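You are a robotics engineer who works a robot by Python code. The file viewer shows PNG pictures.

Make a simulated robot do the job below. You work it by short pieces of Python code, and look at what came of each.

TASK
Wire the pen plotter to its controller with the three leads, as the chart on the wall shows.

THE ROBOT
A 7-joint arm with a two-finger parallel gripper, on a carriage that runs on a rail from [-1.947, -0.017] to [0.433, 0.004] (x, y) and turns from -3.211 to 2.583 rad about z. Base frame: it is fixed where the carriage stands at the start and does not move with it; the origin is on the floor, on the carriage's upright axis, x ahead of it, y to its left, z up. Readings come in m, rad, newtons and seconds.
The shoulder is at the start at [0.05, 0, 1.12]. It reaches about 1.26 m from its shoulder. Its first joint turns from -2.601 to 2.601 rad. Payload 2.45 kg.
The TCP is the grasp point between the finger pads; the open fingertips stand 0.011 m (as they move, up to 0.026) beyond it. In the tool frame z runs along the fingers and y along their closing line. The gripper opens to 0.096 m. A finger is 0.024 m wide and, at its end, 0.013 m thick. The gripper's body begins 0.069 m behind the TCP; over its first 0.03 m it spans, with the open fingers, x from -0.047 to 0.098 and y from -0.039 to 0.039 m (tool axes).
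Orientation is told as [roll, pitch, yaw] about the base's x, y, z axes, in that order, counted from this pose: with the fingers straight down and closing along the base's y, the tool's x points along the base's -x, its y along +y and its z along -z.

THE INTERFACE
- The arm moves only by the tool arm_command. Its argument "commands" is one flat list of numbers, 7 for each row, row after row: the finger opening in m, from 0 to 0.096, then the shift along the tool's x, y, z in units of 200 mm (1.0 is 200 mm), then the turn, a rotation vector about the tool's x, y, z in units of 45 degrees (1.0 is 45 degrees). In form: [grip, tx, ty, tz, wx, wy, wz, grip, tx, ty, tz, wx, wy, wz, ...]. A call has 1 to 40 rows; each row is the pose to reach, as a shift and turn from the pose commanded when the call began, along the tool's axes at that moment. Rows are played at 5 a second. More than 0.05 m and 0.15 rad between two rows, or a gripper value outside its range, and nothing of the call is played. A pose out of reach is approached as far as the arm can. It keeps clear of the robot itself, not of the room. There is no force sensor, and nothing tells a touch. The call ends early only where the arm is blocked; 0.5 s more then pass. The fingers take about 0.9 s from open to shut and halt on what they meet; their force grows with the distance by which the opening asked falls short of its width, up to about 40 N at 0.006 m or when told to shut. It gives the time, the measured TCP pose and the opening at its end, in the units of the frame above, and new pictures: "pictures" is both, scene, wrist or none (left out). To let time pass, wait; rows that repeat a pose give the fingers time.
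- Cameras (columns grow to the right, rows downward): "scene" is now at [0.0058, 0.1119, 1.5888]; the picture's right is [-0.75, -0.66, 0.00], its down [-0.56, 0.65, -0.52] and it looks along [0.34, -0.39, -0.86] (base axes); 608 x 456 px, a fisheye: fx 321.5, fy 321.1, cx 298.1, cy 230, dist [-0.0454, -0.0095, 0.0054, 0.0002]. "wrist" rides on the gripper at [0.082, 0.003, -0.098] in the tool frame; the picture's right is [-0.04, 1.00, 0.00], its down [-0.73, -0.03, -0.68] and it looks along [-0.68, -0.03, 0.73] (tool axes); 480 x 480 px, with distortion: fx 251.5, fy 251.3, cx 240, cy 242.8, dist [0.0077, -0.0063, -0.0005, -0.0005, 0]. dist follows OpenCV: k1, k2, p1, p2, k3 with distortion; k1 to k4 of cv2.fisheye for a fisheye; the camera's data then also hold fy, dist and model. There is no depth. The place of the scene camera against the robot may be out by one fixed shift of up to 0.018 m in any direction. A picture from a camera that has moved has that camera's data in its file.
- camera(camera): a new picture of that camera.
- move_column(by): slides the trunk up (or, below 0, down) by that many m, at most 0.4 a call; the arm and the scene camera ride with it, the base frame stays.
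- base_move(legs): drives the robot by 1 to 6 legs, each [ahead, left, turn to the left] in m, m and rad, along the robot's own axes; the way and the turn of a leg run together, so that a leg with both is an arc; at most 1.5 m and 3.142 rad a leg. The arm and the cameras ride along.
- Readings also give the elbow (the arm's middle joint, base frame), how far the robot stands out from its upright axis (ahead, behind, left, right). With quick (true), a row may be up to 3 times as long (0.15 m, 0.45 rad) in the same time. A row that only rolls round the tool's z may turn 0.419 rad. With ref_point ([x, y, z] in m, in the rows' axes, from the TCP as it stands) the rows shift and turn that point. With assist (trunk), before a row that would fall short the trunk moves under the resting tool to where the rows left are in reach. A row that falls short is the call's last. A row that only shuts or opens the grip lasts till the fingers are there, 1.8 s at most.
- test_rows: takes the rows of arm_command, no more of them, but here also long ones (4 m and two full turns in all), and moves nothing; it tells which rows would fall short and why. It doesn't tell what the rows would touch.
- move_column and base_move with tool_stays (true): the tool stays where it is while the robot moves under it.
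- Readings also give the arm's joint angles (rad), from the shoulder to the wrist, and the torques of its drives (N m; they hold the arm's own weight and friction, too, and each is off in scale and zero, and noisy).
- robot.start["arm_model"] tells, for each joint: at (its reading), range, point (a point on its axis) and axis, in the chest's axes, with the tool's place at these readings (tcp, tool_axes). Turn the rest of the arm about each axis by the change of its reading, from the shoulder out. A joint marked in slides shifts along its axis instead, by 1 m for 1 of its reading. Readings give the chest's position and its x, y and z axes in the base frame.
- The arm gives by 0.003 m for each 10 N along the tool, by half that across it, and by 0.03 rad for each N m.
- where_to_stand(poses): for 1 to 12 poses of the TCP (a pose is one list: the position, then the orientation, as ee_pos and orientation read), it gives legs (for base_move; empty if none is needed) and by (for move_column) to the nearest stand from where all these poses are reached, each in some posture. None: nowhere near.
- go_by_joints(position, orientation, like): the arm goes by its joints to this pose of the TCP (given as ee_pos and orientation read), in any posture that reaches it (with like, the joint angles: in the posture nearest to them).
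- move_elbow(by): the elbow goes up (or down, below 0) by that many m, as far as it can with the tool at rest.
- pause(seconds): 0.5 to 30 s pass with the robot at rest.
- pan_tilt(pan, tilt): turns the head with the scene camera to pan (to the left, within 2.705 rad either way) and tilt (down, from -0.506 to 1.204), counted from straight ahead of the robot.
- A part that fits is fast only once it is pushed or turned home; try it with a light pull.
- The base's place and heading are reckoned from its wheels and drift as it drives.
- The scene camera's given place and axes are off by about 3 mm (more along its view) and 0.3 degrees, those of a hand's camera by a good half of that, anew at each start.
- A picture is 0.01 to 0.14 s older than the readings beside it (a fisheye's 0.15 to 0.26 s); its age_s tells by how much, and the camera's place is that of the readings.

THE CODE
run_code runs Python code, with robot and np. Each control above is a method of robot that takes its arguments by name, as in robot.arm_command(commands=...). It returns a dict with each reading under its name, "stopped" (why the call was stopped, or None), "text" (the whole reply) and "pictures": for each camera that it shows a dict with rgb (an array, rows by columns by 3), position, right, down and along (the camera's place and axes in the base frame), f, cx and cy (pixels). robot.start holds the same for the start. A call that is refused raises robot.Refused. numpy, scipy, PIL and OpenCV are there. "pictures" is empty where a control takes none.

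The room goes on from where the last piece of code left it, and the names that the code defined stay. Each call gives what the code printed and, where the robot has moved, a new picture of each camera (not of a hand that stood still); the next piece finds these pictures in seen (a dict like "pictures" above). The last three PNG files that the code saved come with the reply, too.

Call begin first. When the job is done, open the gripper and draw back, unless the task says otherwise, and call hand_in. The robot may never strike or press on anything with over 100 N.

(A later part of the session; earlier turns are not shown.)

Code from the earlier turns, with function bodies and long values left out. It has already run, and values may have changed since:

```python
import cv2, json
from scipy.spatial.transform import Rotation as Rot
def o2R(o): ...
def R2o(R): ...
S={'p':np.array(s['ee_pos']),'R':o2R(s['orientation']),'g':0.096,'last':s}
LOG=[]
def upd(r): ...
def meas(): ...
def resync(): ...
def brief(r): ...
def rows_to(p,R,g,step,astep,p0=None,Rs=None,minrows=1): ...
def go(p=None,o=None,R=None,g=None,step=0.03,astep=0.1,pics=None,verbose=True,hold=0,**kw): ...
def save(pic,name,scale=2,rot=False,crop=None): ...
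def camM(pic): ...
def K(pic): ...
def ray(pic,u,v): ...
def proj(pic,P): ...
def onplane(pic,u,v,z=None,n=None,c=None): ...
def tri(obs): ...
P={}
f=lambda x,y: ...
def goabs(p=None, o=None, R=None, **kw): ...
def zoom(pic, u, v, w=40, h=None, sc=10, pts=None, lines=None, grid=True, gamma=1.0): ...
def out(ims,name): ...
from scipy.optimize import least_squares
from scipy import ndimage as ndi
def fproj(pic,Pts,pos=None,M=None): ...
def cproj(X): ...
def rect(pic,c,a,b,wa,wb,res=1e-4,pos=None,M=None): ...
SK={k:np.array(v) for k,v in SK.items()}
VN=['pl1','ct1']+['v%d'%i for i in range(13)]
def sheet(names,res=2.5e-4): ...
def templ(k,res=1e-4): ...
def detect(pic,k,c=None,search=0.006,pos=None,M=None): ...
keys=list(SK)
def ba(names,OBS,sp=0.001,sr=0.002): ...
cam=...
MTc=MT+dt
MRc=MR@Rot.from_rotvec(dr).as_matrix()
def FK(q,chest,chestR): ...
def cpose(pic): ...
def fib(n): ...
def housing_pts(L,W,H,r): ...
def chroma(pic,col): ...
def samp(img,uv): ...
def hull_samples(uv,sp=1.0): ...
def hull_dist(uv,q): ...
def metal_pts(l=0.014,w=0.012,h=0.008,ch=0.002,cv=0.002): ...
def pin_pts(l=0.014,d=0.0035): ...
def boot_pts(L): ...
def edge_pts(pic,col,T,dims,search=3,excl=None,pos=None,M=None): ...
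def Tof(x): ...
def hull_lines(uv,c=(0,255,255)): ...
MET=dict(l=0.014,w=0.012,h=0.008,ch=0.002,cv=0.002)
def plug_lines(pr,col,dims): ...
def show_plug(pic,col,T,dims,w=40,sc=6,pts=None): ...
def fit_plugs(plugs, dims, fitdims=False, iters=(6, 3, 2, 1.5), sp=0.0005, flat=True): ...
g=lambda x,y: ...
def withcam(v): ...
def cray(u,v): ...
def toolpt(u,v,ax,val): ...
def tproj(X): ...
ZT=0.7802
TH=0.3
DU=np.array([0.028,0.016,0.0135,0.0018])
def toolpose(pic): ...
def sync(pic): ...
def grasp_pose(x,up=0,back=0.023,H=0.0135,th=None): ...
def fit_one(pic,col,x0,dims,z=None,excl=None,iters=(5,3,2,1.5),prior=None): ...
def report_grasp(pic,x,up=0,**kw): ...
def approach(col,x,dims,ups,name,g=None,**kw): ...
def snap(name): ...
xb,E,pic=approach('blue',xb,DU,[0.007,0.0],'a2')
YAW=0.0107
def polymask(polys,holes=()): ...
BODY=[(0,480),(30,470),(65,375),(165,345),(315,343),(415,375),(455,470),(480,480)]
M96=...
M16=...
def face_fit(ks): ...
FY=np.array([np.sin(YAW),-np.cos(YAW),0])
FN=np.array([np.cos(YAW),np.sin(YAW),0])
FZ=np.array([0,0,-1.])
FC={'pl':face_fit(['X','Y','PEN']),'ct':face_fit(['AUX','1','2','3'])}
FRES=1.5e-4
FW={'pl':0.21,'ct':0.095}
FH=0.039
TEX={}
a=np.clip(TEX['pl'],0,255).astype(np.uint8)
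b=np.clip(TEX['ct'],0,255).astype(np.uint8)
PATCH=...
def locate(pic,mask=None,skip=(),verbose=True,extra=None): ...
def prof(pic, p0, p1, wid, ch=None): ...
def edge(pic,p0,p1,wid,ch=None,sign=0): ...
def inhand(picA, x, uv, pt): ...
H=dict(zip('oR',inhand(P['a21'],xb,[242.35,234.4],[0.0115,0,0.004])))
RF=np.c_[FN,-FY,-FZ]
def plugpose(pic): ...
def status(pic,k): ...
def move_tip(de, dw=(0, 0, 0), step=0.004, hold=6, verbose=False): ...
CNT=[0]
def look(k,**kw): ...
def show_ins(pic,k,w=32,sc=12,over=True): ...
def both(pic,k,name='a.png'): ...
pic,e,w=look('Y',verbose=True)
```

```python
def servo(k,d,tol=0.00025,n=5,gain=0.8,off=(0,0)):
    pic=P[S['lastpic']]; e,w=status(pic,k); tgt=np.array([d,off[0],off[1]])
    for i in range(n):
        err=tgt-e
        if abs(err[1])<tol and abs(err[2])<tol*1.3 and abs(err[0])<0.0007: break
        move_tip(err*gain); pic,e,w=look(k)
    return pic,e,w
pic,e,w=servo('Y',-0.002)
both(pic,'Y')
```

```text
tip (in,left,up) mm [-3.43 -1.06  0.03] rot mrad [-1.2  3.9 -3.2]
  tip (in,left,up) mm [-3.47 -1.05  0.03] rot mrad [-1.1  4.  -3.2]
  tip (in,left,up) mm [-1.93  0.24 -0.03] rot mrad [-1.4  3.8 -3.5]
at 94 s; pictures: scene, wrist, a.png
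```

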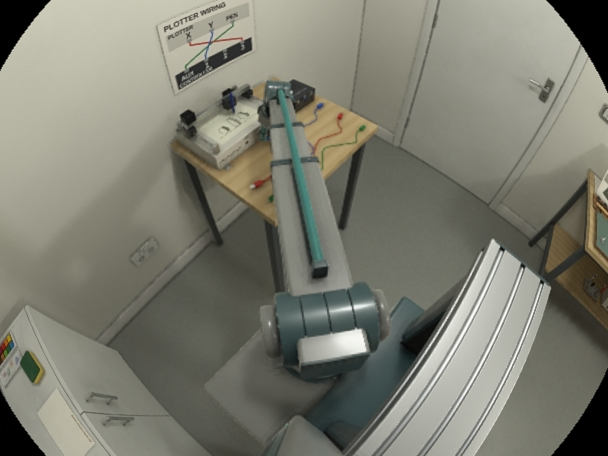

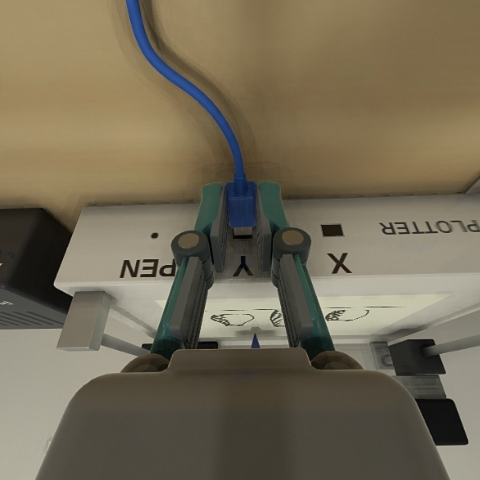

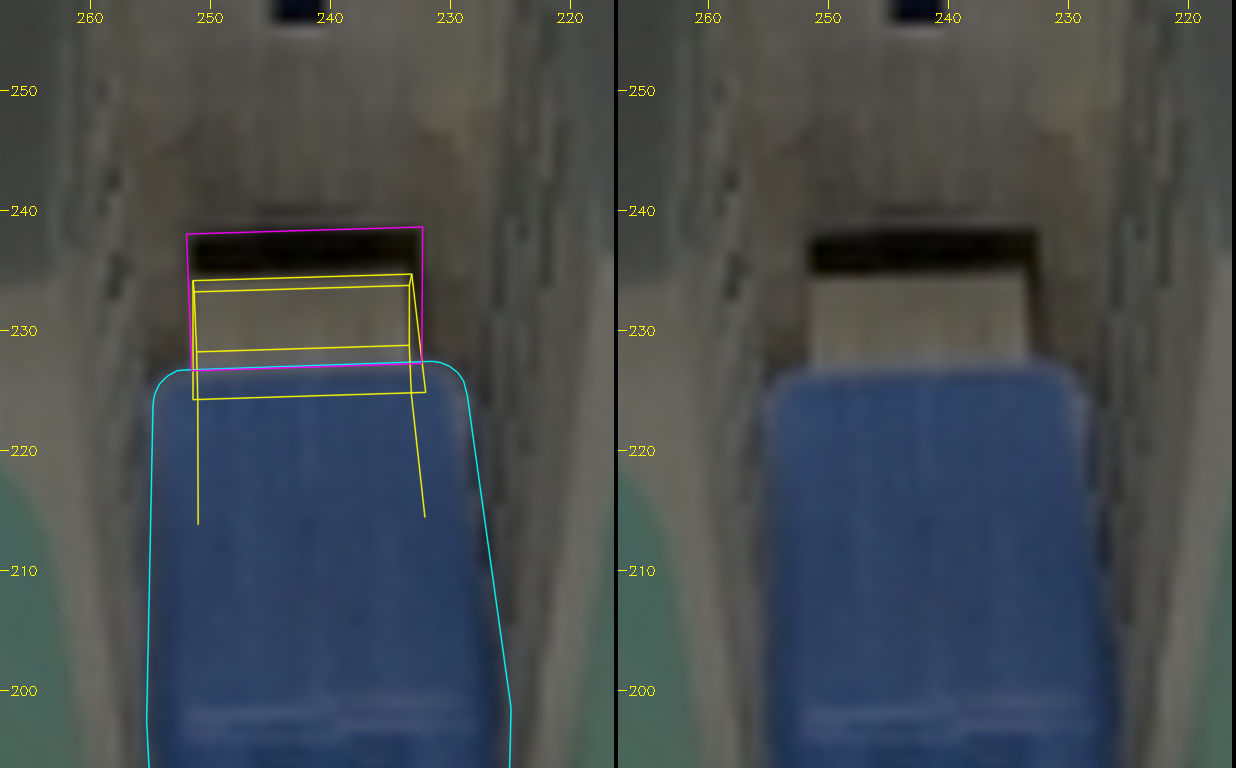

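```python
def slip(pic):
    return edge(pic,(242.5,220),(242.5,233),5,[-1,0,1] if H['col']=='blue' else ([1,-1,0] if H['col']=='red' else [-1,1,0]),-1)[0][1].round(2),edge(pic,(251,188),(251,174),1,None,1)[0][1].round(2)
print(slip(pic))
for i in range(3):
    e0=e.copy(); r=move_tip([0.002,0,0],step=0.001); pic,e,w=look('Y'); print('   adv %.2f'%((e-e0)[0]*1e3),slip(pic),r['joint torques'])
    if (e-e0)[0]<0.001: break
both(pic,'Y')
```

```text
(np.float64(226.8), np.float64(181.2))
  tip (in,left,up) mm [0.54 0.07 0.87] rot mrad [-1.8  2.7 -3.7]
   adv 2.46 (np.float64(226.7), np.float64(181.2)) [2.25, 16.96, -3.88, -3.34, -0.43, 0.38, 0.32]
  tip (in,left,up) mm [ 2.45  0.37 -0.32] rot mrad [-1.6  1.8 -3.4]
   adv 1.91 (np.float64(226.7), np.float64(181.3)) [2.04, 17.75, -3.71, -2.72, -0.48, 0.32, 0.3]
  tip (in,left,up) mm [ 4.11 -0.1  -0.42] rot mrad [-1.5  8.3 -3.7]
   adv 1.66 (np.float64(226.8), np.float64(181.2)) [1.12, 18.51, -2.13, -2.51, 0.09, 0.93, 0.26]
at 100 s; pictures: scene, wrist, a.png
```

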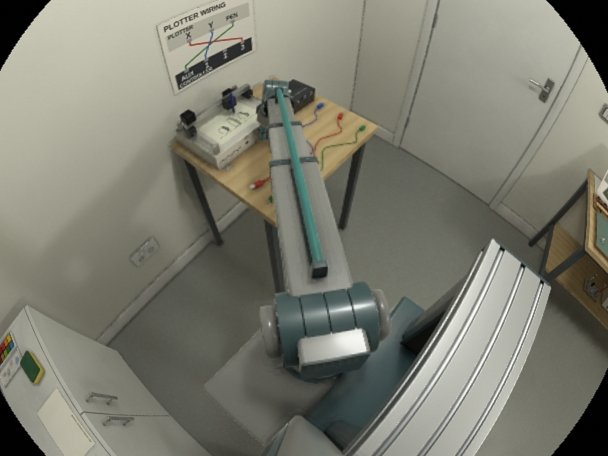

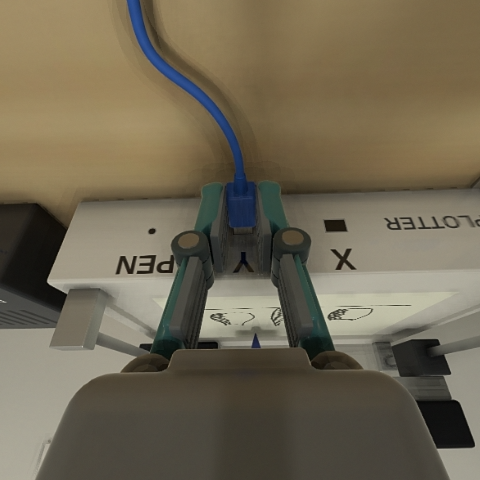

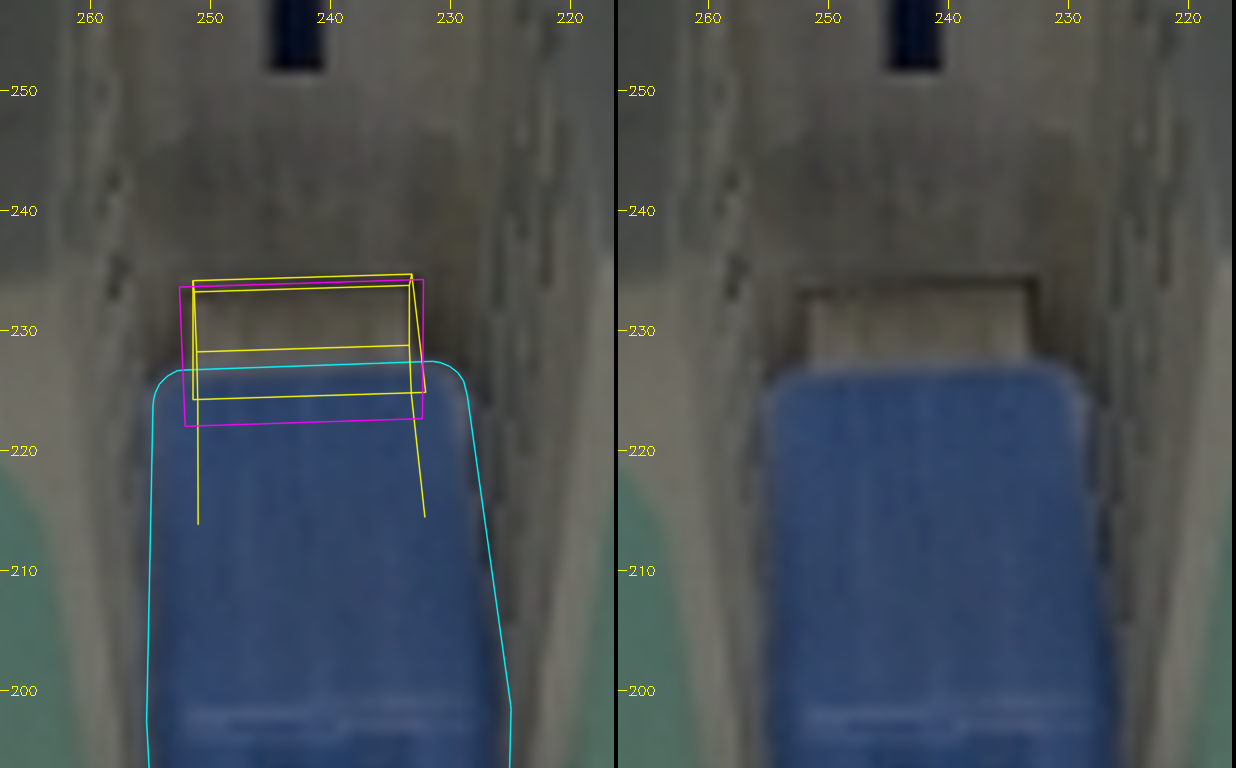

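```python
def push(k,n,d=0.002,fmax=22,corr=0.0):
    global pic,e,w
    pic=P[S['lastpic']]; e,w=status(pic,k)
    for i in range(n):
        e0=e.copy(); r=move_tip([d,-corr*e[1],-corr*e[2]],step=0.001); pic,e,w=look(k); tq=np.array(r['joint torques'])
        F=np.hypot(tq[4]-TQ0[4],tq[5]-TQ0[5])/0.235
        print('   adv %.2f  F~%.1f'%((e-e0)[0]*1e3,F),slip(pic),tq,r['grip_width'])
        if F>fmax: break
TQ0=np.array([2.2,17,-3.6,-3,-0.36,0.33,0.28])
push('Y',5,fmax=14)
both(pic,'Y')
```

```text
tip (in,left,up) mm [ 4.11 -0.1  -0.42] rot mrad [-1.5  8.3 -3.7]
  tip (in,left,up) mm [ 5.25 -0.13 -0.47] rot mrad [-2.   8.9 -4.1]
   adv 1.14  F~3.9 (np.float64(226.7), np.float64(181.3)) [ 0.5  18.76 -1.55 -1.1   0.32  0.96  0.28] 0.0158
  tip (in,left,up) mm [ 7.89 -0.13 -0.45] rot mrad [-2.9  4.6 -5.8]
   adv 2.64  F~5.5 (np.float64(226.7), np.float64(181.2)) [-0.12 20.13 -1.13 -0.98  0.3   1.43  0.36] 0.0158
  tip (in,left,up) mm [ 8.14 -0.13 -0.47] rot mrad [-3.   5.  -6.1]
   adv 0.24  F~6.2 (np.float64(226.7), np.float64(181.2)) [-0.29 19.54 -1.17 -0.82  0.52  1.48  0.24] 0.0158
  tip (in,left,up) mm [ 9.12 -0.16 -0.5 ] rot mrad [-3.2  6.5 -6.4]
   adv 0.99  F~8.7 (np.float64(226.7), np.float64(181.3)) [-1.82 19.76  1.18  1.64  0.83  1.98  0.29] 0.0158
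  tip (in,left,up) mm [ 9.73 -0.12 -0.44] rot mrad [-3.2 11.7 -6.6]
   adv 0.61  F~10.9 (np.float64(226.7), np.float64(181.3)) [-1.56 21.22  3.72  2.5   1.07  2.45  0.31] 0.0158
at 109 s; pictures: scene, wrist, a.png
```

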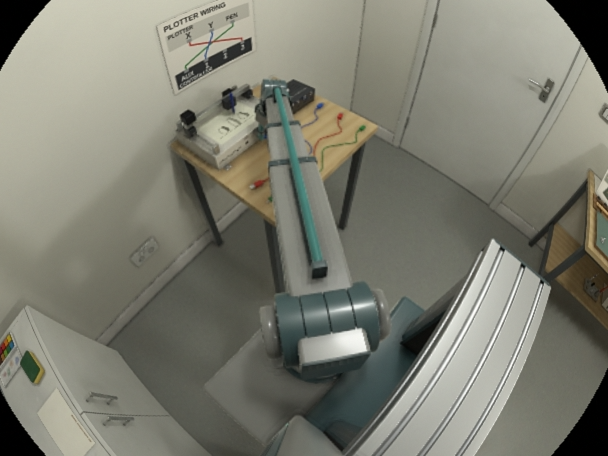

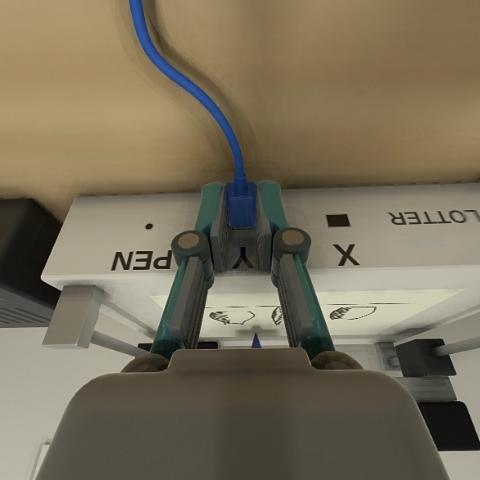

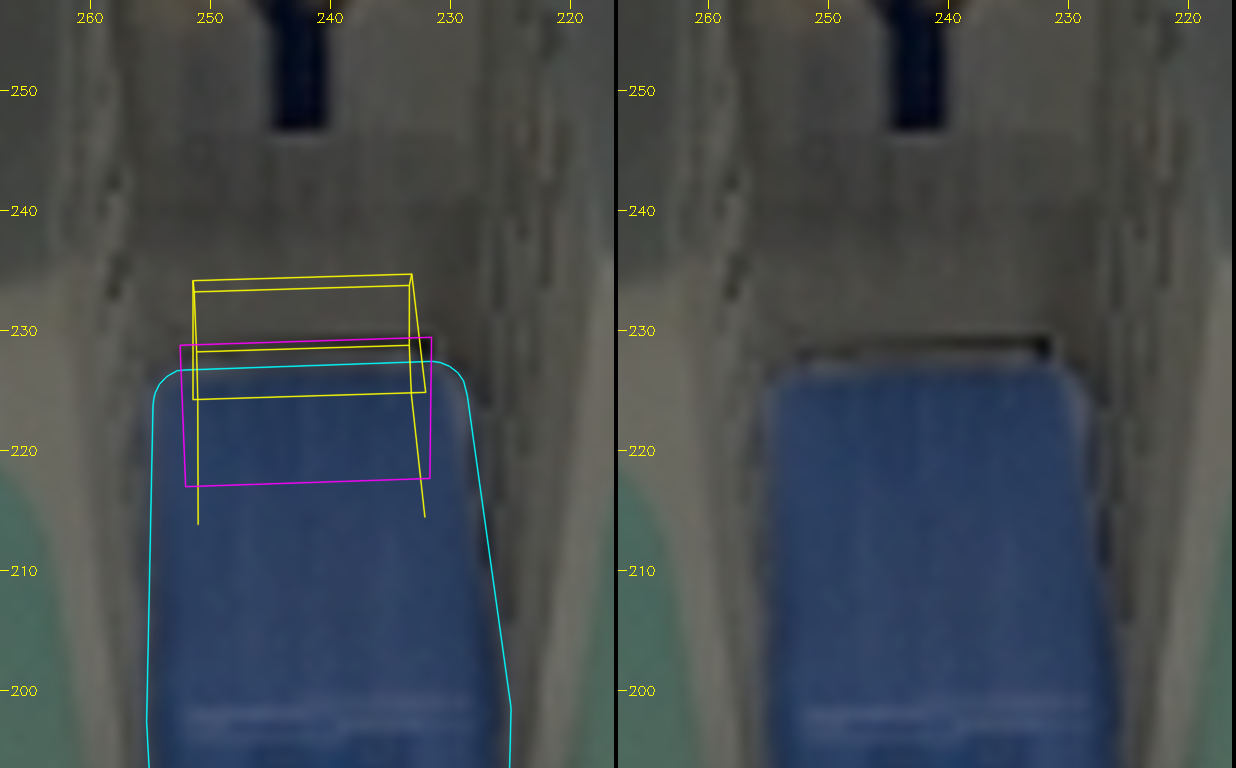

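```python
push('Y',4,fmax=19)
both(pic,'Y')
```

```text
tip (in,left,up) mm [ 9.73 -0.12 -0.44] rot mrad [-3.2 11.7 -6.6]
  tip (in,left,up) mm [13.96 -0.25 -0.48] rot mrad [-1.3  9.2 -4.5]
   adv 4.23  F~10.4 (np.float64(226.7), np.float64(181.3)) [-0.37 21.31  2.76  1.97  0.72  2.53  0.26] 0.0158
  tip (in,left,up) mm [14.17 -0.29 -0.48] rot mrad [-1.1 10.6 -4.2]
   adv 0.21  F~11.7 (np.float64(226.6), np.float64(181.3)) [-1.22 21.68  3.23  2.53  0.78  2.83  0.35] 0.0158
  tip (in,left,up) mm [14.19 -0.27 -0.54] rot mrad [-2.7 16.3 -5.8]
   adv 0.02  F~16.2 (np.float64(226.6), np.float64(181.3)) [-3.89 21.69  5.48  4.86  1.73  3.52  0.25] 0.0158
  tip (in,left,up) mm [14.28 -0.29 -0.58] rot mrad [-2.2 19.4 -4.6]
   adv 0.09  F~18.4 (np.float64(226.6), np.float64(181.3)) [-4.94 22.93  7.55  6.76  1.92  4.01  0.36] 0.0158
at 116 s; pictures: scene, wrist, a.png
```

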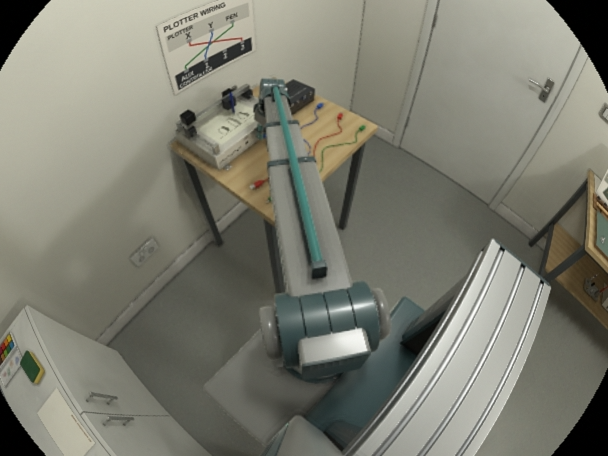

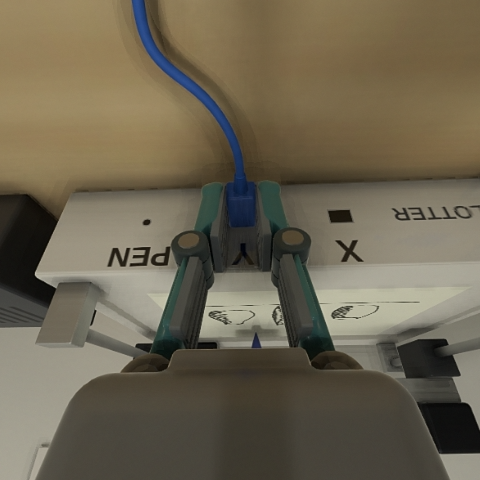

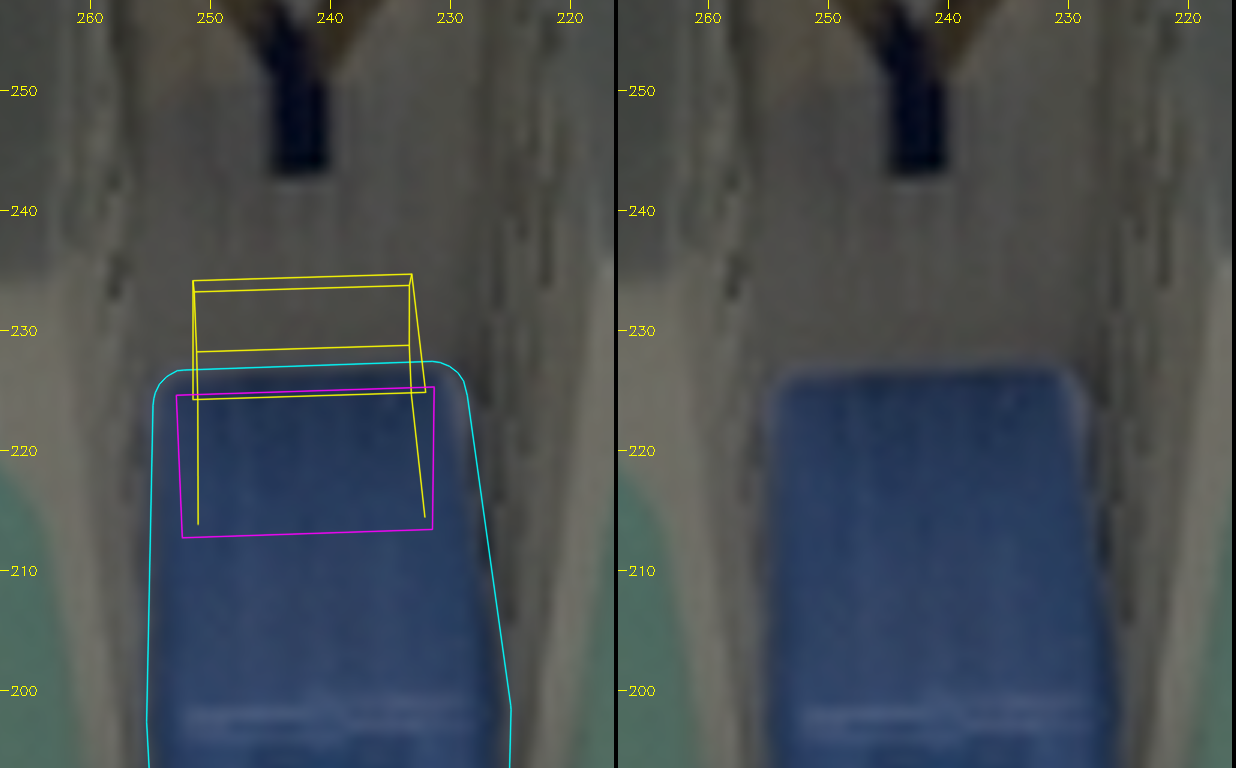

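```python
def unload(k,steps):
    global pic,e,w
    for d in steps:
        r=move_tip([-d,0,0],step=0.001); pic,e,w=look(k); tq=np.array(r['joint torques'])
        print('   Fsigned %.1f'%(((tq[4]-TQ0[4])*0.55+(tq[5]-TQ0[5])*0.83)/0.235),slip(pic),tq)
unload('Y',[0.004,0.003,0.002,0.001])
```

```text
tip (in,left,up) mm [14.3  -0.28 -0.45] rot mrad [-1.9  6.2 -3.6]
   Fsigned 11.0 (np.float64(226.7), np.float64(181.3)) [-0.92 20.13  3.24  3.21  0.89  2.62  0.35]
  tip (in,left,up) mm [14.3  -0.31 -0.45] rot mrad [-4.6  2.2 -7. ]
   Fsigned 3.1 (np.float64(226.6), np.float64(181.2)) [-0.89 17.59 -1.9  -2.    0.36  0.72  0.2 ]
  tip (in,left,up) mm [14.32 -0.29 -0.44] rot mrad [-4.6 -2.6 -6.4]
   Fsigned 0.8 (np.float64(226.7), np.float64(181.3)) [ 0.64 17.77 -4.5  -4.18  0.24  0.15  0.23]
  tip (in,left,up) mm [14.24 -0.26 -0.39] rot mrad [-4.7 -4.8 -6.5]
   Fsigned -3.3 (np.float64(226.7), np.float64(181.2)) [ 2.87 18.2  -7.1  -6.85 -0.44 -0.54  0.22]
at 124 s; pictures: scene, wrist
```

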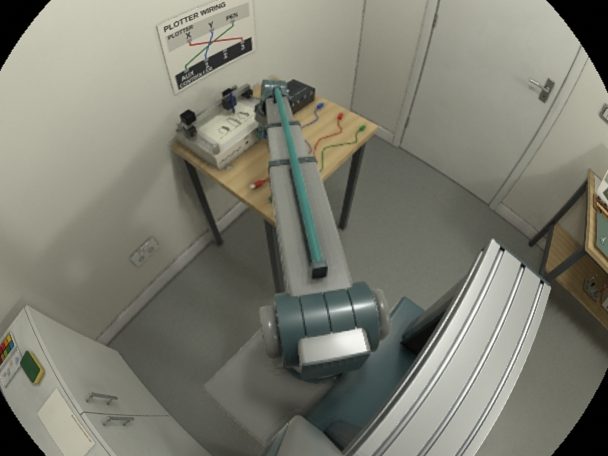

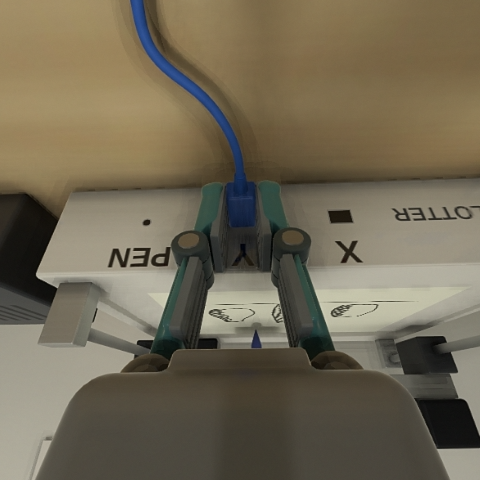

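```python
def release(k,g=0.028,fwd=0.0015):
    global pic
    move_tip([fwd,0,0],step=0.001); r=go(g=g,hold=5); pic=snap('rel'+k); sync(pic)
    go(S['p']+[-0.010,0,0.03],step=0.006); go(S['p']+[-0.02,0,0.02],step=0.015,hold=2)
release('Y')
go(g=0.096,hold=3); pic=snap('after1'); save(pic,'a.png',rot=True)
go([0.84,-0.53,1.10],[0,0.1,0],hold=3); pic=snap('ov1'); save(pic,'b.png',rot=True)
```

```text
t 127.4 pos [0.9841, -0.4557, 0.8326] ori [-0.003, -0.297, 0.006] g 0.028 q [0.695, 1.457, 0.127, 0.127, 0.199, -1.232, -0.75] tq [2.63, 17.15, -2.99, -3.62, -0.44, 0.42, 0.3] stop None
t 129.0 pos [0.9736, -0.4553, 0.8627] ori [-0.005, -0.298, 0.007] g 0.028 q [0.703, 1.499, 0.122, 0.122, 0.199, -1.274, -0.752] tq [2.38, 18.16, -2.07, -2.13, -0.38, 0.31, 0.26] stop None
t 129.9 pos [0.9529, -0.4558, 0.8829] ori [-0.005, -0.299, 0.005] g 0.028 q [0.724, 1.529, 0.113, 0.113, 0.202, -1.307, -0.768] tq [2.36, 16.64, -0.08, -2.71, -0.45, 0.22, 0.16] stop None
t 131.7 pos [0.9528, -0.4559, 0.8829] ori [-0.003, -0.299, 0.005] g 0.0958 q [0.724, 1.529, 0.113, 0.113, 0.202, -1.307, -0.768] tq [1.96, 17.08, -1.25, -2.02, -0.43, 0.31, 0.33] stop None
t 134.2 pos [0.8374, -0.5309, 1.1002] ori [0.002, 0.1, 0.006] g 0.0958 q [0.831, 1.838, 0.141, 0.141, -0.079, -1.904, -0.866] tq [1.3, 17.69, 8.97, 5.48, -0.71, -0.11, 0.37] stop None
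at 134 s; pictures: scene, wrist, a.png, b.png
```

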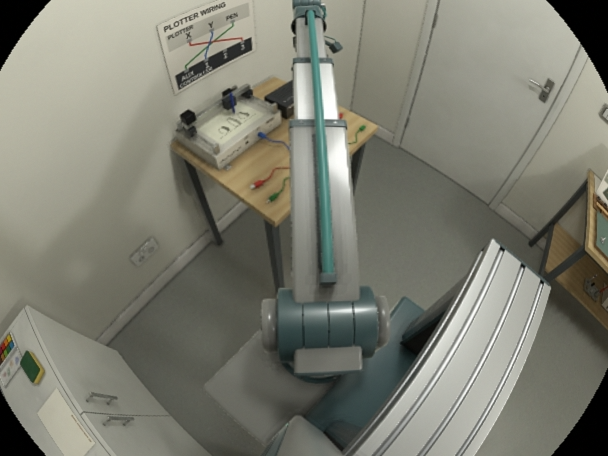

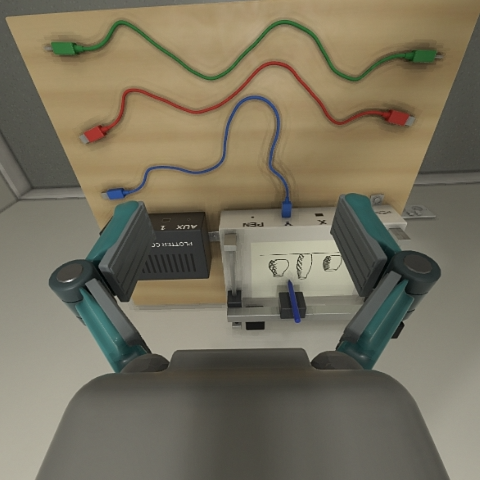

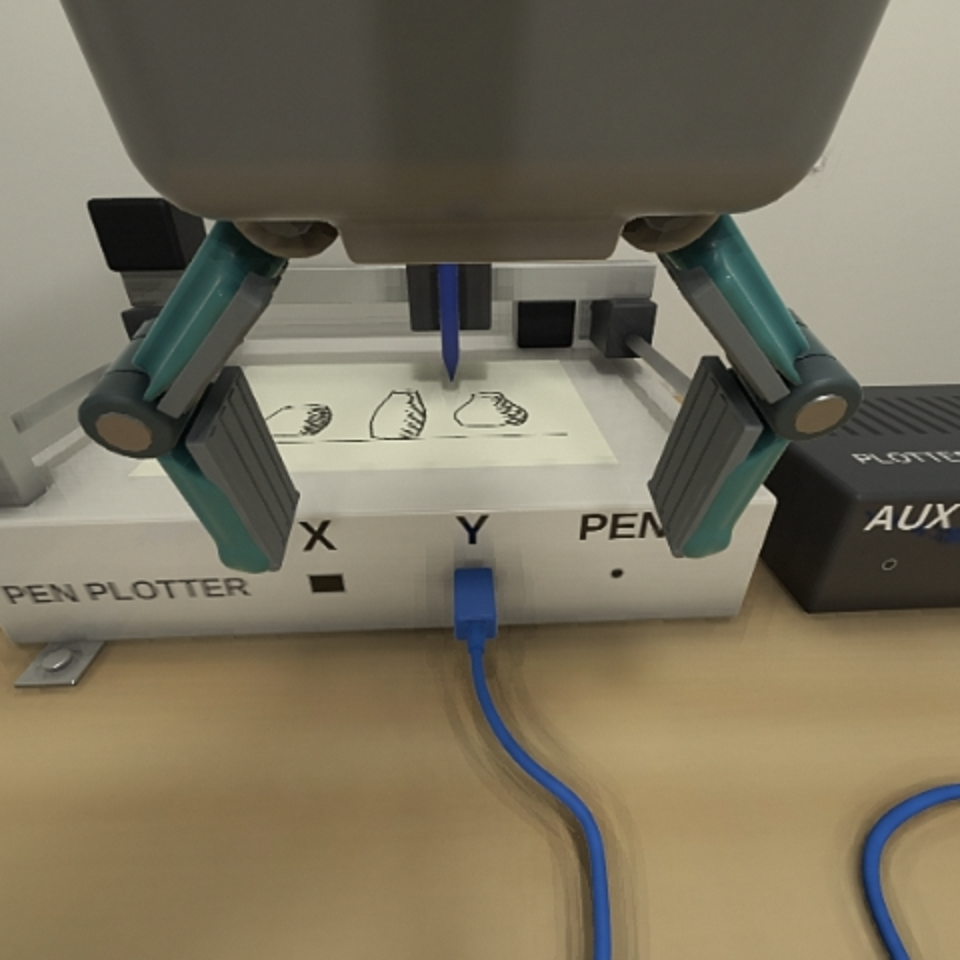

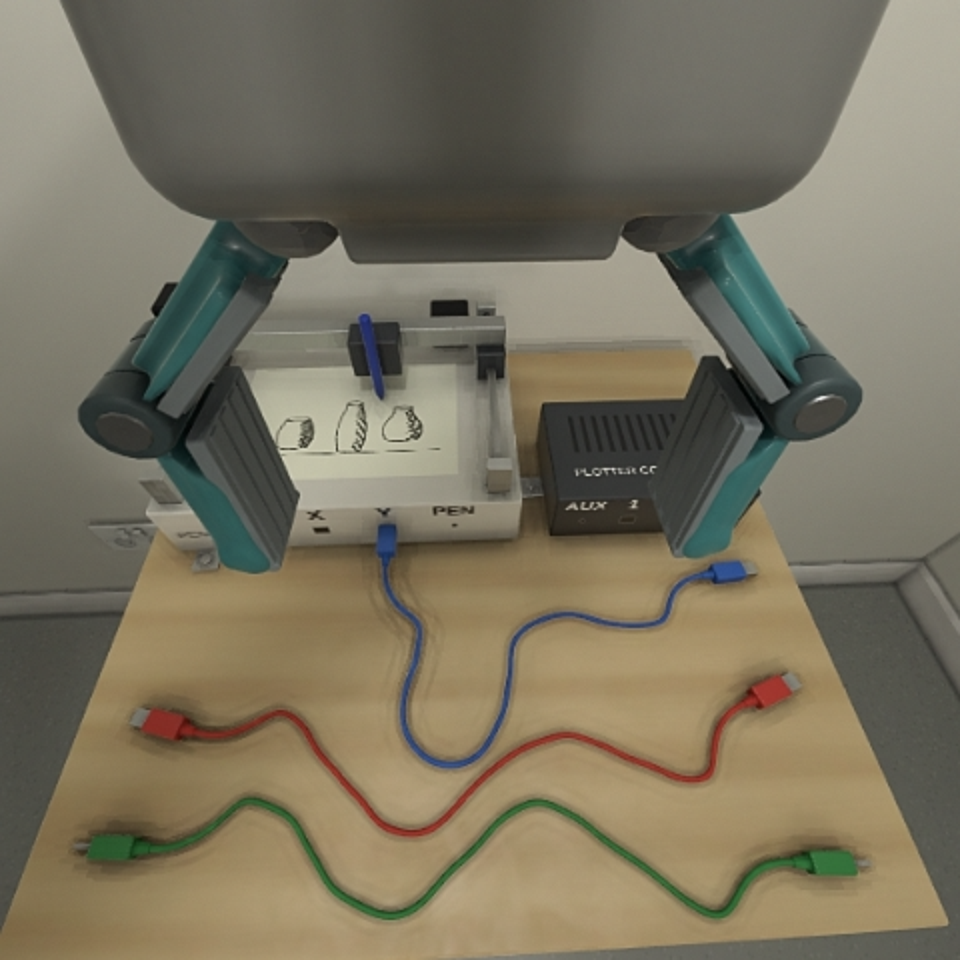

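```python
LOG.append(('Y',dict(H)))
print(onplane(P['ov1'],*f(746,570),0.787),onplane(P['ov1'],*f(714,573),0.787))
xb=np.array([0.9646,-0.776,0.787,-1.51,0,0])
sync(pic); go([0.93,-0.70,0.96],[0,-0.2,-1.0],g=0.028)
p,R=grasp_pose(xb,0.07); go(p,R=R,hold=4); pic=snap('c0')
xb,E=fit_one(pic,'blue',xb,DU,ZT+DU[2]/2); report_grasp(pic,xb,0.07)
xb,E,pic=approach('blue',xb,DU,[0.03],'c1')
out(show_plug(pic,'blue',Tof(xb),DU,55,8,E),'a.png')
```

```text
[ 0.965 -0.78   0.787] [ 0.9629 -0.7499  0.787 ]
t 137.1 pos [0.9304, -0.6981, 0.9588] ori [-0.001, -0.197, -1.003] g 0.0287 q [0.894, 1.632, 0.195, 0.195, -0.021, -1.435, 0.105] tq [2.04, 20.61, 1.78, 0.32, -0.63, 0.24, 0.34] stop None
t 139.2 pos [0.9638, -0.7522, 0.8791] ori [0.003, -0.295, -1.512] g 0.0287 q [0.866, 1.534, 0.222, 0.222, -0.182, -1.297, 0.67] tq [2.15, 22.56, -0.91, -1.24, -0.85, 0.28, 0.2] stop None
plug [ 0.9661 -0.7762  0.7869 -1.4748 -0.0007  0.    ] err(a,b,c) mm [0.7921 0.4487 0.3952] rot [-0.0013 -0.002   0.0392]
t 141.3 pos [0.9653, -0.7525, 0.8405] ori [-0.004, -0.298, -1.474] g 0.0287 q [0.866, 1.491, 0.223, 0.223, -0.18, -1.248, 0.639] tq [2.03, 21.72, -2.45, -2.73, -0.8, 0.27, 0.28] stop None
plug [ 0.9651 -0.7741  0.787  -1.4807 -0.0011  0.0007] err(a,b,c) mm [-1.6159 -1.3522 -0.2787] rot [ 0.0032 -0.0009 -0.0054]
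at 141 s; pictures: scene, wrist, a.png
```

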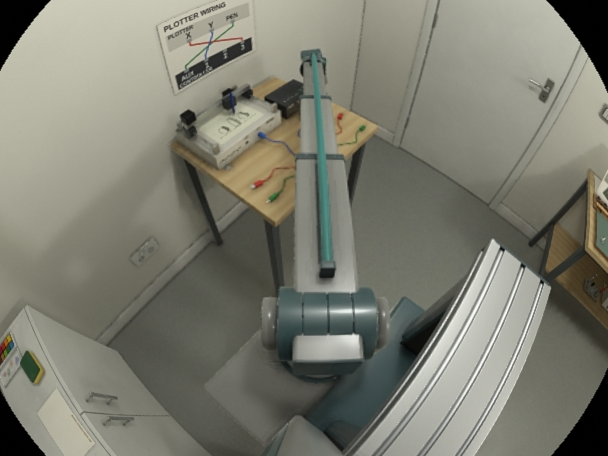

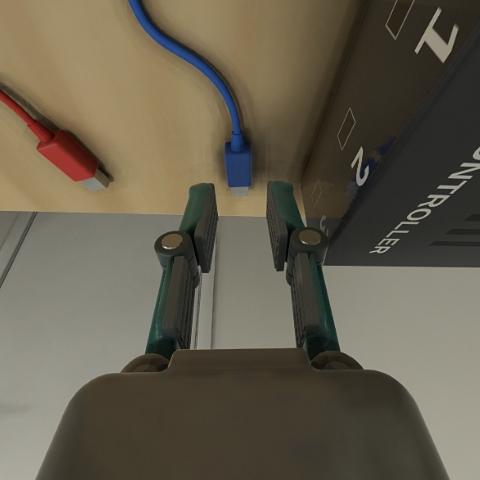

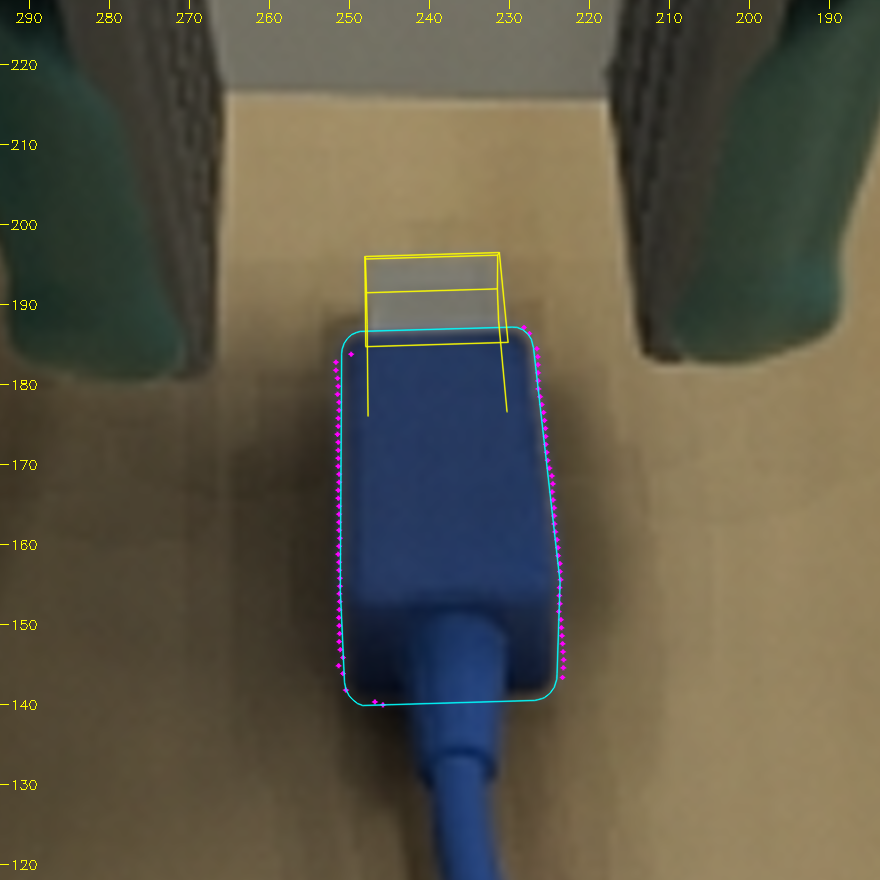

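```python
xb,E,pic=approach('blue',xb,DU,[0.016,0.007,0.0005],'c2')
out(show_plug(pic,'blue',Tof(xb),DU,55,8,E),'a.png')
```

```text
t 142.6 pos [0.9622, -0.7516, 0.8269] ori [-0.004, -0.298, -1.474] g 0.0287 q [0.867, 1.475, 0.222, 0.222, -0.182, -1.232, 0.641] tq [1.7, 22.6, -2.46, -2.5, -0.72, 0.42, 0.39] stop None
plug [ 0.9653 -0.7755  0.787  -1.4887 -0.0012  0.0019] err(a,b,c) mm [ 0.8673  0.9507 -0.5787] rot [ 0.0035 -0.0008 -0.0144]
t 143.7 pos [0.9633, -0.752, 0.816] ori [0.001, -0.306, -1.491] g 0.0287 q [0.866, 1.463, 0.223, 0.223, -0.187, -1.215, 0.661] tq [2.27, 22.57, -4.52, -3.81, -0.74, 0.48, 0.29] stop None
plug [ 0.966  -0.7746  0.787  -1.4715 -0.0017  0.0032] err(a,b,c) mm [-0.131   0.3653  0.9514] rot [-0.0009  0.0079  0.0188]
t 144.6 pos [0.9644, -0.7528, 0.8102] ori [0.002, -0.299, -1.474] g 0.0287 q [0.867, 1.457, 0.223, 0.223, -0.175, -1.213, 0.642] tq [1.8, 21.86, -4.01, -3.66, -0.74, 0.38, 0.26] stop None
plug [ 0.9663 -0.7741  0.787  -1.4776 -0.0016  0.0042] err(a,b,c) mm [-1.6974 -0.3474  0.7   ] rot [-0.0038 -0.0031 -0.0031]
at 145 s; pictures: scene, wrist, a.png
```

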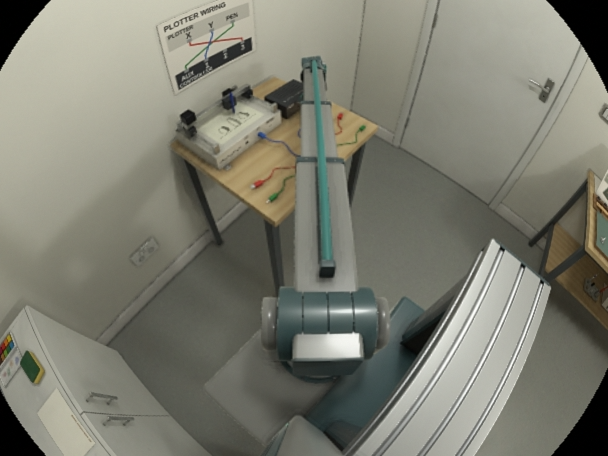

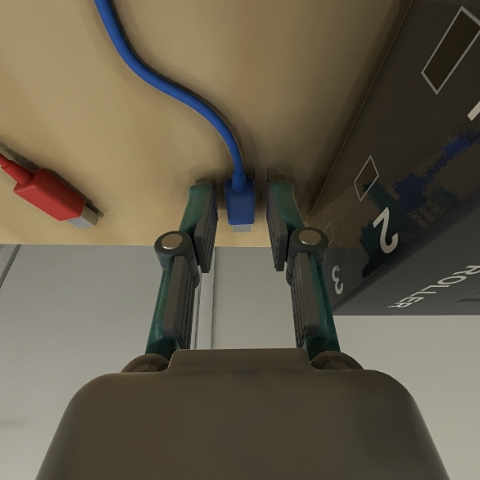

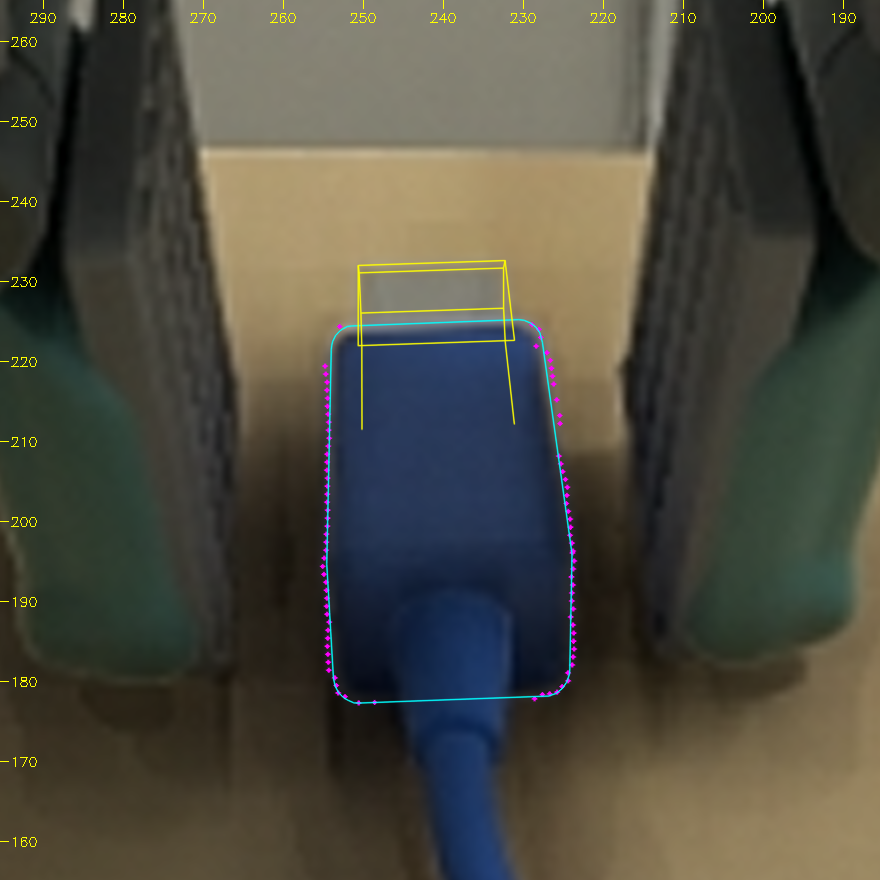

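```python
xb,E,picA=approach('blue',xb,DU,[0.0],'c3')
sync(picA); go(g=0.02,hold=3); picA=snap('c4'); xb,E=fit_one(picA,'blue',xb,DU,ZT+DU[2]/2); report_grasp(picA,xb)
go(g=0.0,hold=5); pic=snap('c5')
go(S['p']+[-0.004,0,0.04],step=0.01,hold=3); pic2=snap('c6')
def measure_usb(p):
    t=edge(p,(242.5,229),(242.5,239),5,[1,0,-1],1); L=edge(p,(248,230.5),(255,230.5),1.5,[1,0,-1],1); R_=edge(p,(238,231),(230,231),1.5,[1,0,-1],1)
    print('tip',t,'L',L,'R',R_,'slip',slip(p)); return (L[0][0]+R_[0][0])/2,t[0][1]
for n in ['c30','c4','c5','c6']: measure_usb(P[n])
out([zoom(pic,242,210,35,40,9),zoom(pic2,242,210,35,40,9)],'a.png')
```

```text
t 145.5 pos [0.964, -0.7511, 0.8095] ori [0.002, -0.299, -1.474] g 0.0287 q [0.867, 1.457, 0.223, 0.223, -0.176, -1.213, 0.644] tq [2.05, 22.35, -3.52, -4.05, -0.69, 0.44, 0.25] stop None
plug [ 0.9662 -0.7748  0.787  -1.4737 -0.0019  0.0053] err(a,b,c) mm [ 0.6646 -0.0493  0.0255] rot [-0.0036 -0.0027  0.0002]
t 146.7 pos [0.964, -0.7511, 0.8095] ori [0.002, -0.299, -1.474] g 0.0204 q [0.867, 1.457, 0.223, 0.223, -0.175, -1.213, 0.644] tq [2.06, 22.66, -3.87, -3.52, -0.77, 0.39, 0.21] stop None
plug [ 0.966  -0.7747  0.787  -1.484  -0.0021  0.0076] err(a,b,c) mm [ 0.6144 -0.041   0.0755] rot [-0.0036 -0.0027 -0.0101]
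t 148.5 pos [0.9639, -0.7511, 0.8095] ori [0.002, -0.299, -1.474] g 0.016 q [0.867, 1.457, 0.223, 0.223, -0.176, -1.213, 0.644] tq [2.58, 22.01, -3.42, -3.41, -0.73, 0.4, 0.22] stop None
t 150.2 pos [0.9605, -0.7503, 0.851] ori [0.002, -0.299, -1.474] g 0.016 q [0.869, 1.503, 0.22, 0.22, -0.173, -1.257, 0.634] tq [2.35, 21.61, -1.75, -2.29, -0.74, 0.41, 0.27] stop None
tip (array([242.5, 233.8]), np.float32(1.5386474)) L (array([250.9, 230.5]), np.float32(1.3331953)) R (array([232.7, 231. ]), np.float32(1.4295789)) slip (np.float64(226.3), np.float64(181.1))
tip (array([242.5, 233.8]), np.float32(1.7555455)) L (array([250.7, 230.5]), np.float32(1.5115571)) R (array([232.8, 231. ]), np.float32(1.7068157)) slip (np.float64(226.4), np.float64(181.3))
tip (array([242.5, 233.6]), np.float32(1.7453206)) L (array([251.2, 230.5]), np.float32(1.4068904)) R (array([233.1, 231. ]), np.float32(1.5354695)) slip (np.float64(226.3), np.float64(181.4))
tip (array([242.5, 233.4]), np.float32(0.19000348)) L (array([251. , 230.5]), np.float32(0.14766823)) R (array([231.7, 231. ]), np.float32(0.12274913)) slip (np.float64(226.4), np.float64(181.3))
at 150 s; pictures: scene, wrist, a.png
```

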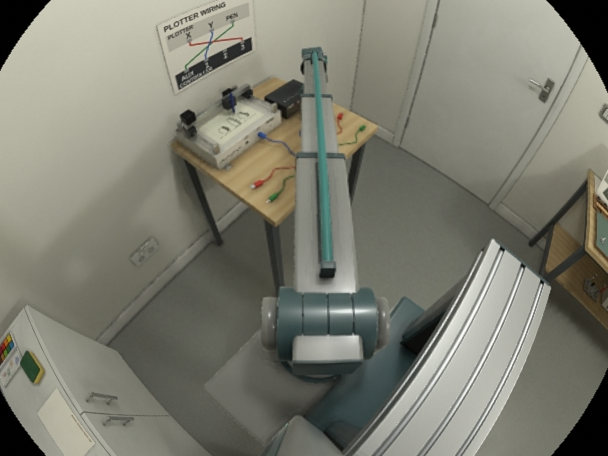

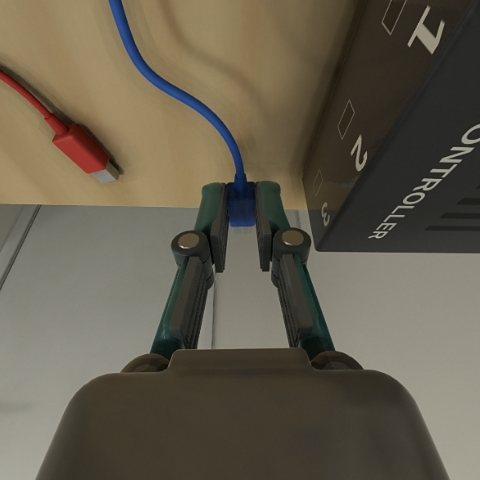

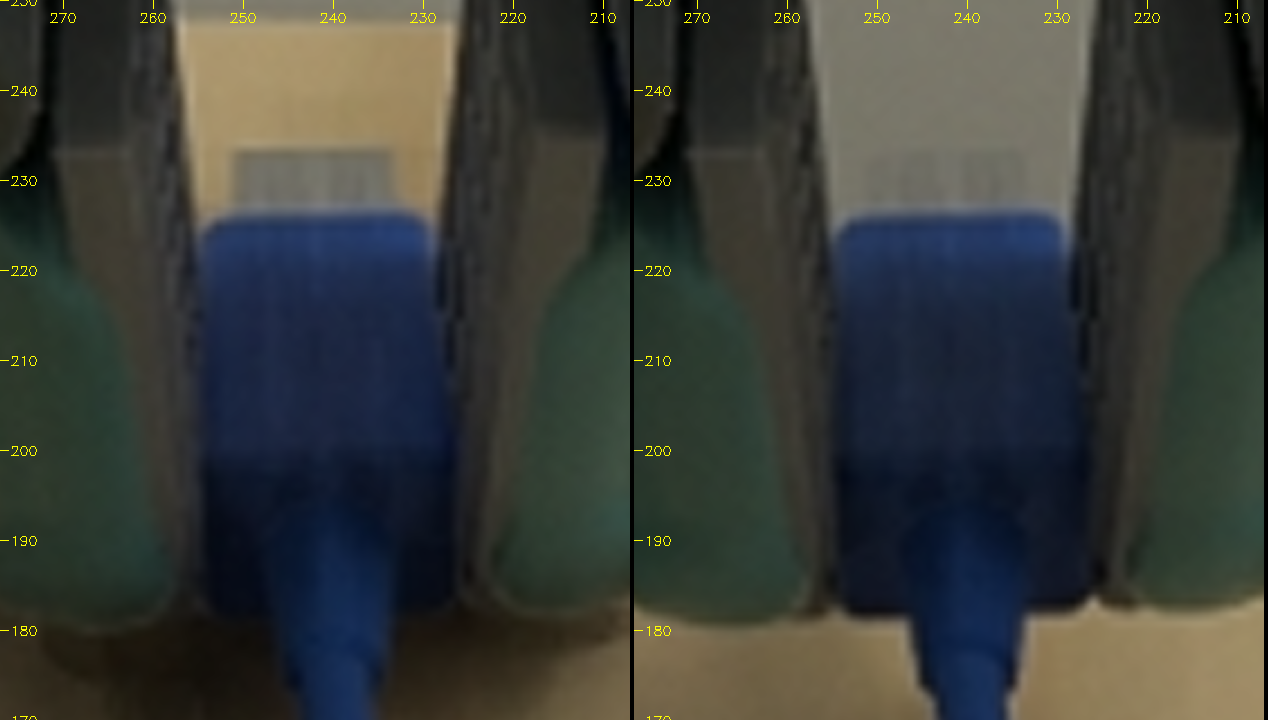

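```python
def set_inhand(picA,x,uv,pt,col,dims,l,bias=0.0005):
    o,R=inhand(picA,x,uv,pt); t=o+R[:,0]*l; o=o-t/np.linalg.norm(t)*bias
    H.clear(); H.update(o=o,R=R,col=col,dims=dims,l=l); print('in tool',MTc+MRc@o)
set_inhand(picA,xb,[242.2,233.7],[0.0115,0,0.004],'blue',DU,0.0135)
def tool_for(k,d,up=0):
    Rc=RF@H['R'].T; pos=SK[k]+FN*(d-H['l'])+[0,0,up]-Rc@H['o']; Rt=Rc@MRc.T; return pos-Rt@MTc,Rt
sync(pic2)
go([0.94,-0.745,0.875],[0,-TH,-1.1],step=0.015,astep=0.06)
go([0.935,-0.71,0.875],[0,-TH,-0.3],step=0.015,astep=0.06)
p,R=tool_for('1',-0.022,0.004); go(p,R=R,step=0.012,astep=0.06,hold=5)
pic,e,w=look('1',verbose=True); print(slip(pic)); both(pic,'1'); save(pic,'b.png',rot=True)
```

```text
shift b,c mm [ 0.2773 -0.2192]
in tool [-0.0154 -0.0001  0.0288]
t 152.1 pos [0.9406, -0.7455, 0.8759] ori [-0.003, -0.3, -1.108] g 0.016 q [0.906, 1.527, 0.206, 0.206, -0.065, -1.234, 0.208] tq [1.7, 21.26, -2.07, -2.01, -0.66, 0.45, 0.19] stop None
t 155.5 pos [0.9324, -0.7115, 0.8756] ori [-0.004, -0.298, -0.301] g 0.016 q [0.946, 1.527, 0.197, 0.197, 0.183, -1.29, -0.679] tq [1.97, 21.05, -1.37, -1.45, -0.24, 0.31, 0.41] stop None
t 157.8 pos [0.9477, -0.6759, 0.8377] ori [-0.002, -0.295, 0.009] g 0.016 q [0.923, 1.484, 0.195, 0.195, 0.243, -1.311, -0.979] tq [1.55, 20.86, -2.38, -3.05, -0.27, 0.39, 0.24] stop None
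  loc ['lE', 'lN', 'PEN', 'lA', 'l1', 'l3', '1', '3'] rms px 0.07 d [-0.16 -0.42  0.3   0.31 -0.28  0.1 ]
  tip (in,left,up) mm [-22.88  -0.62   4.41] rot mrad [-2.6  1.6 -3.4]
(np.float64(226.2), np.float64(181.2))
at 158 s; pictures: scene, wrist, a.png, b.png
```

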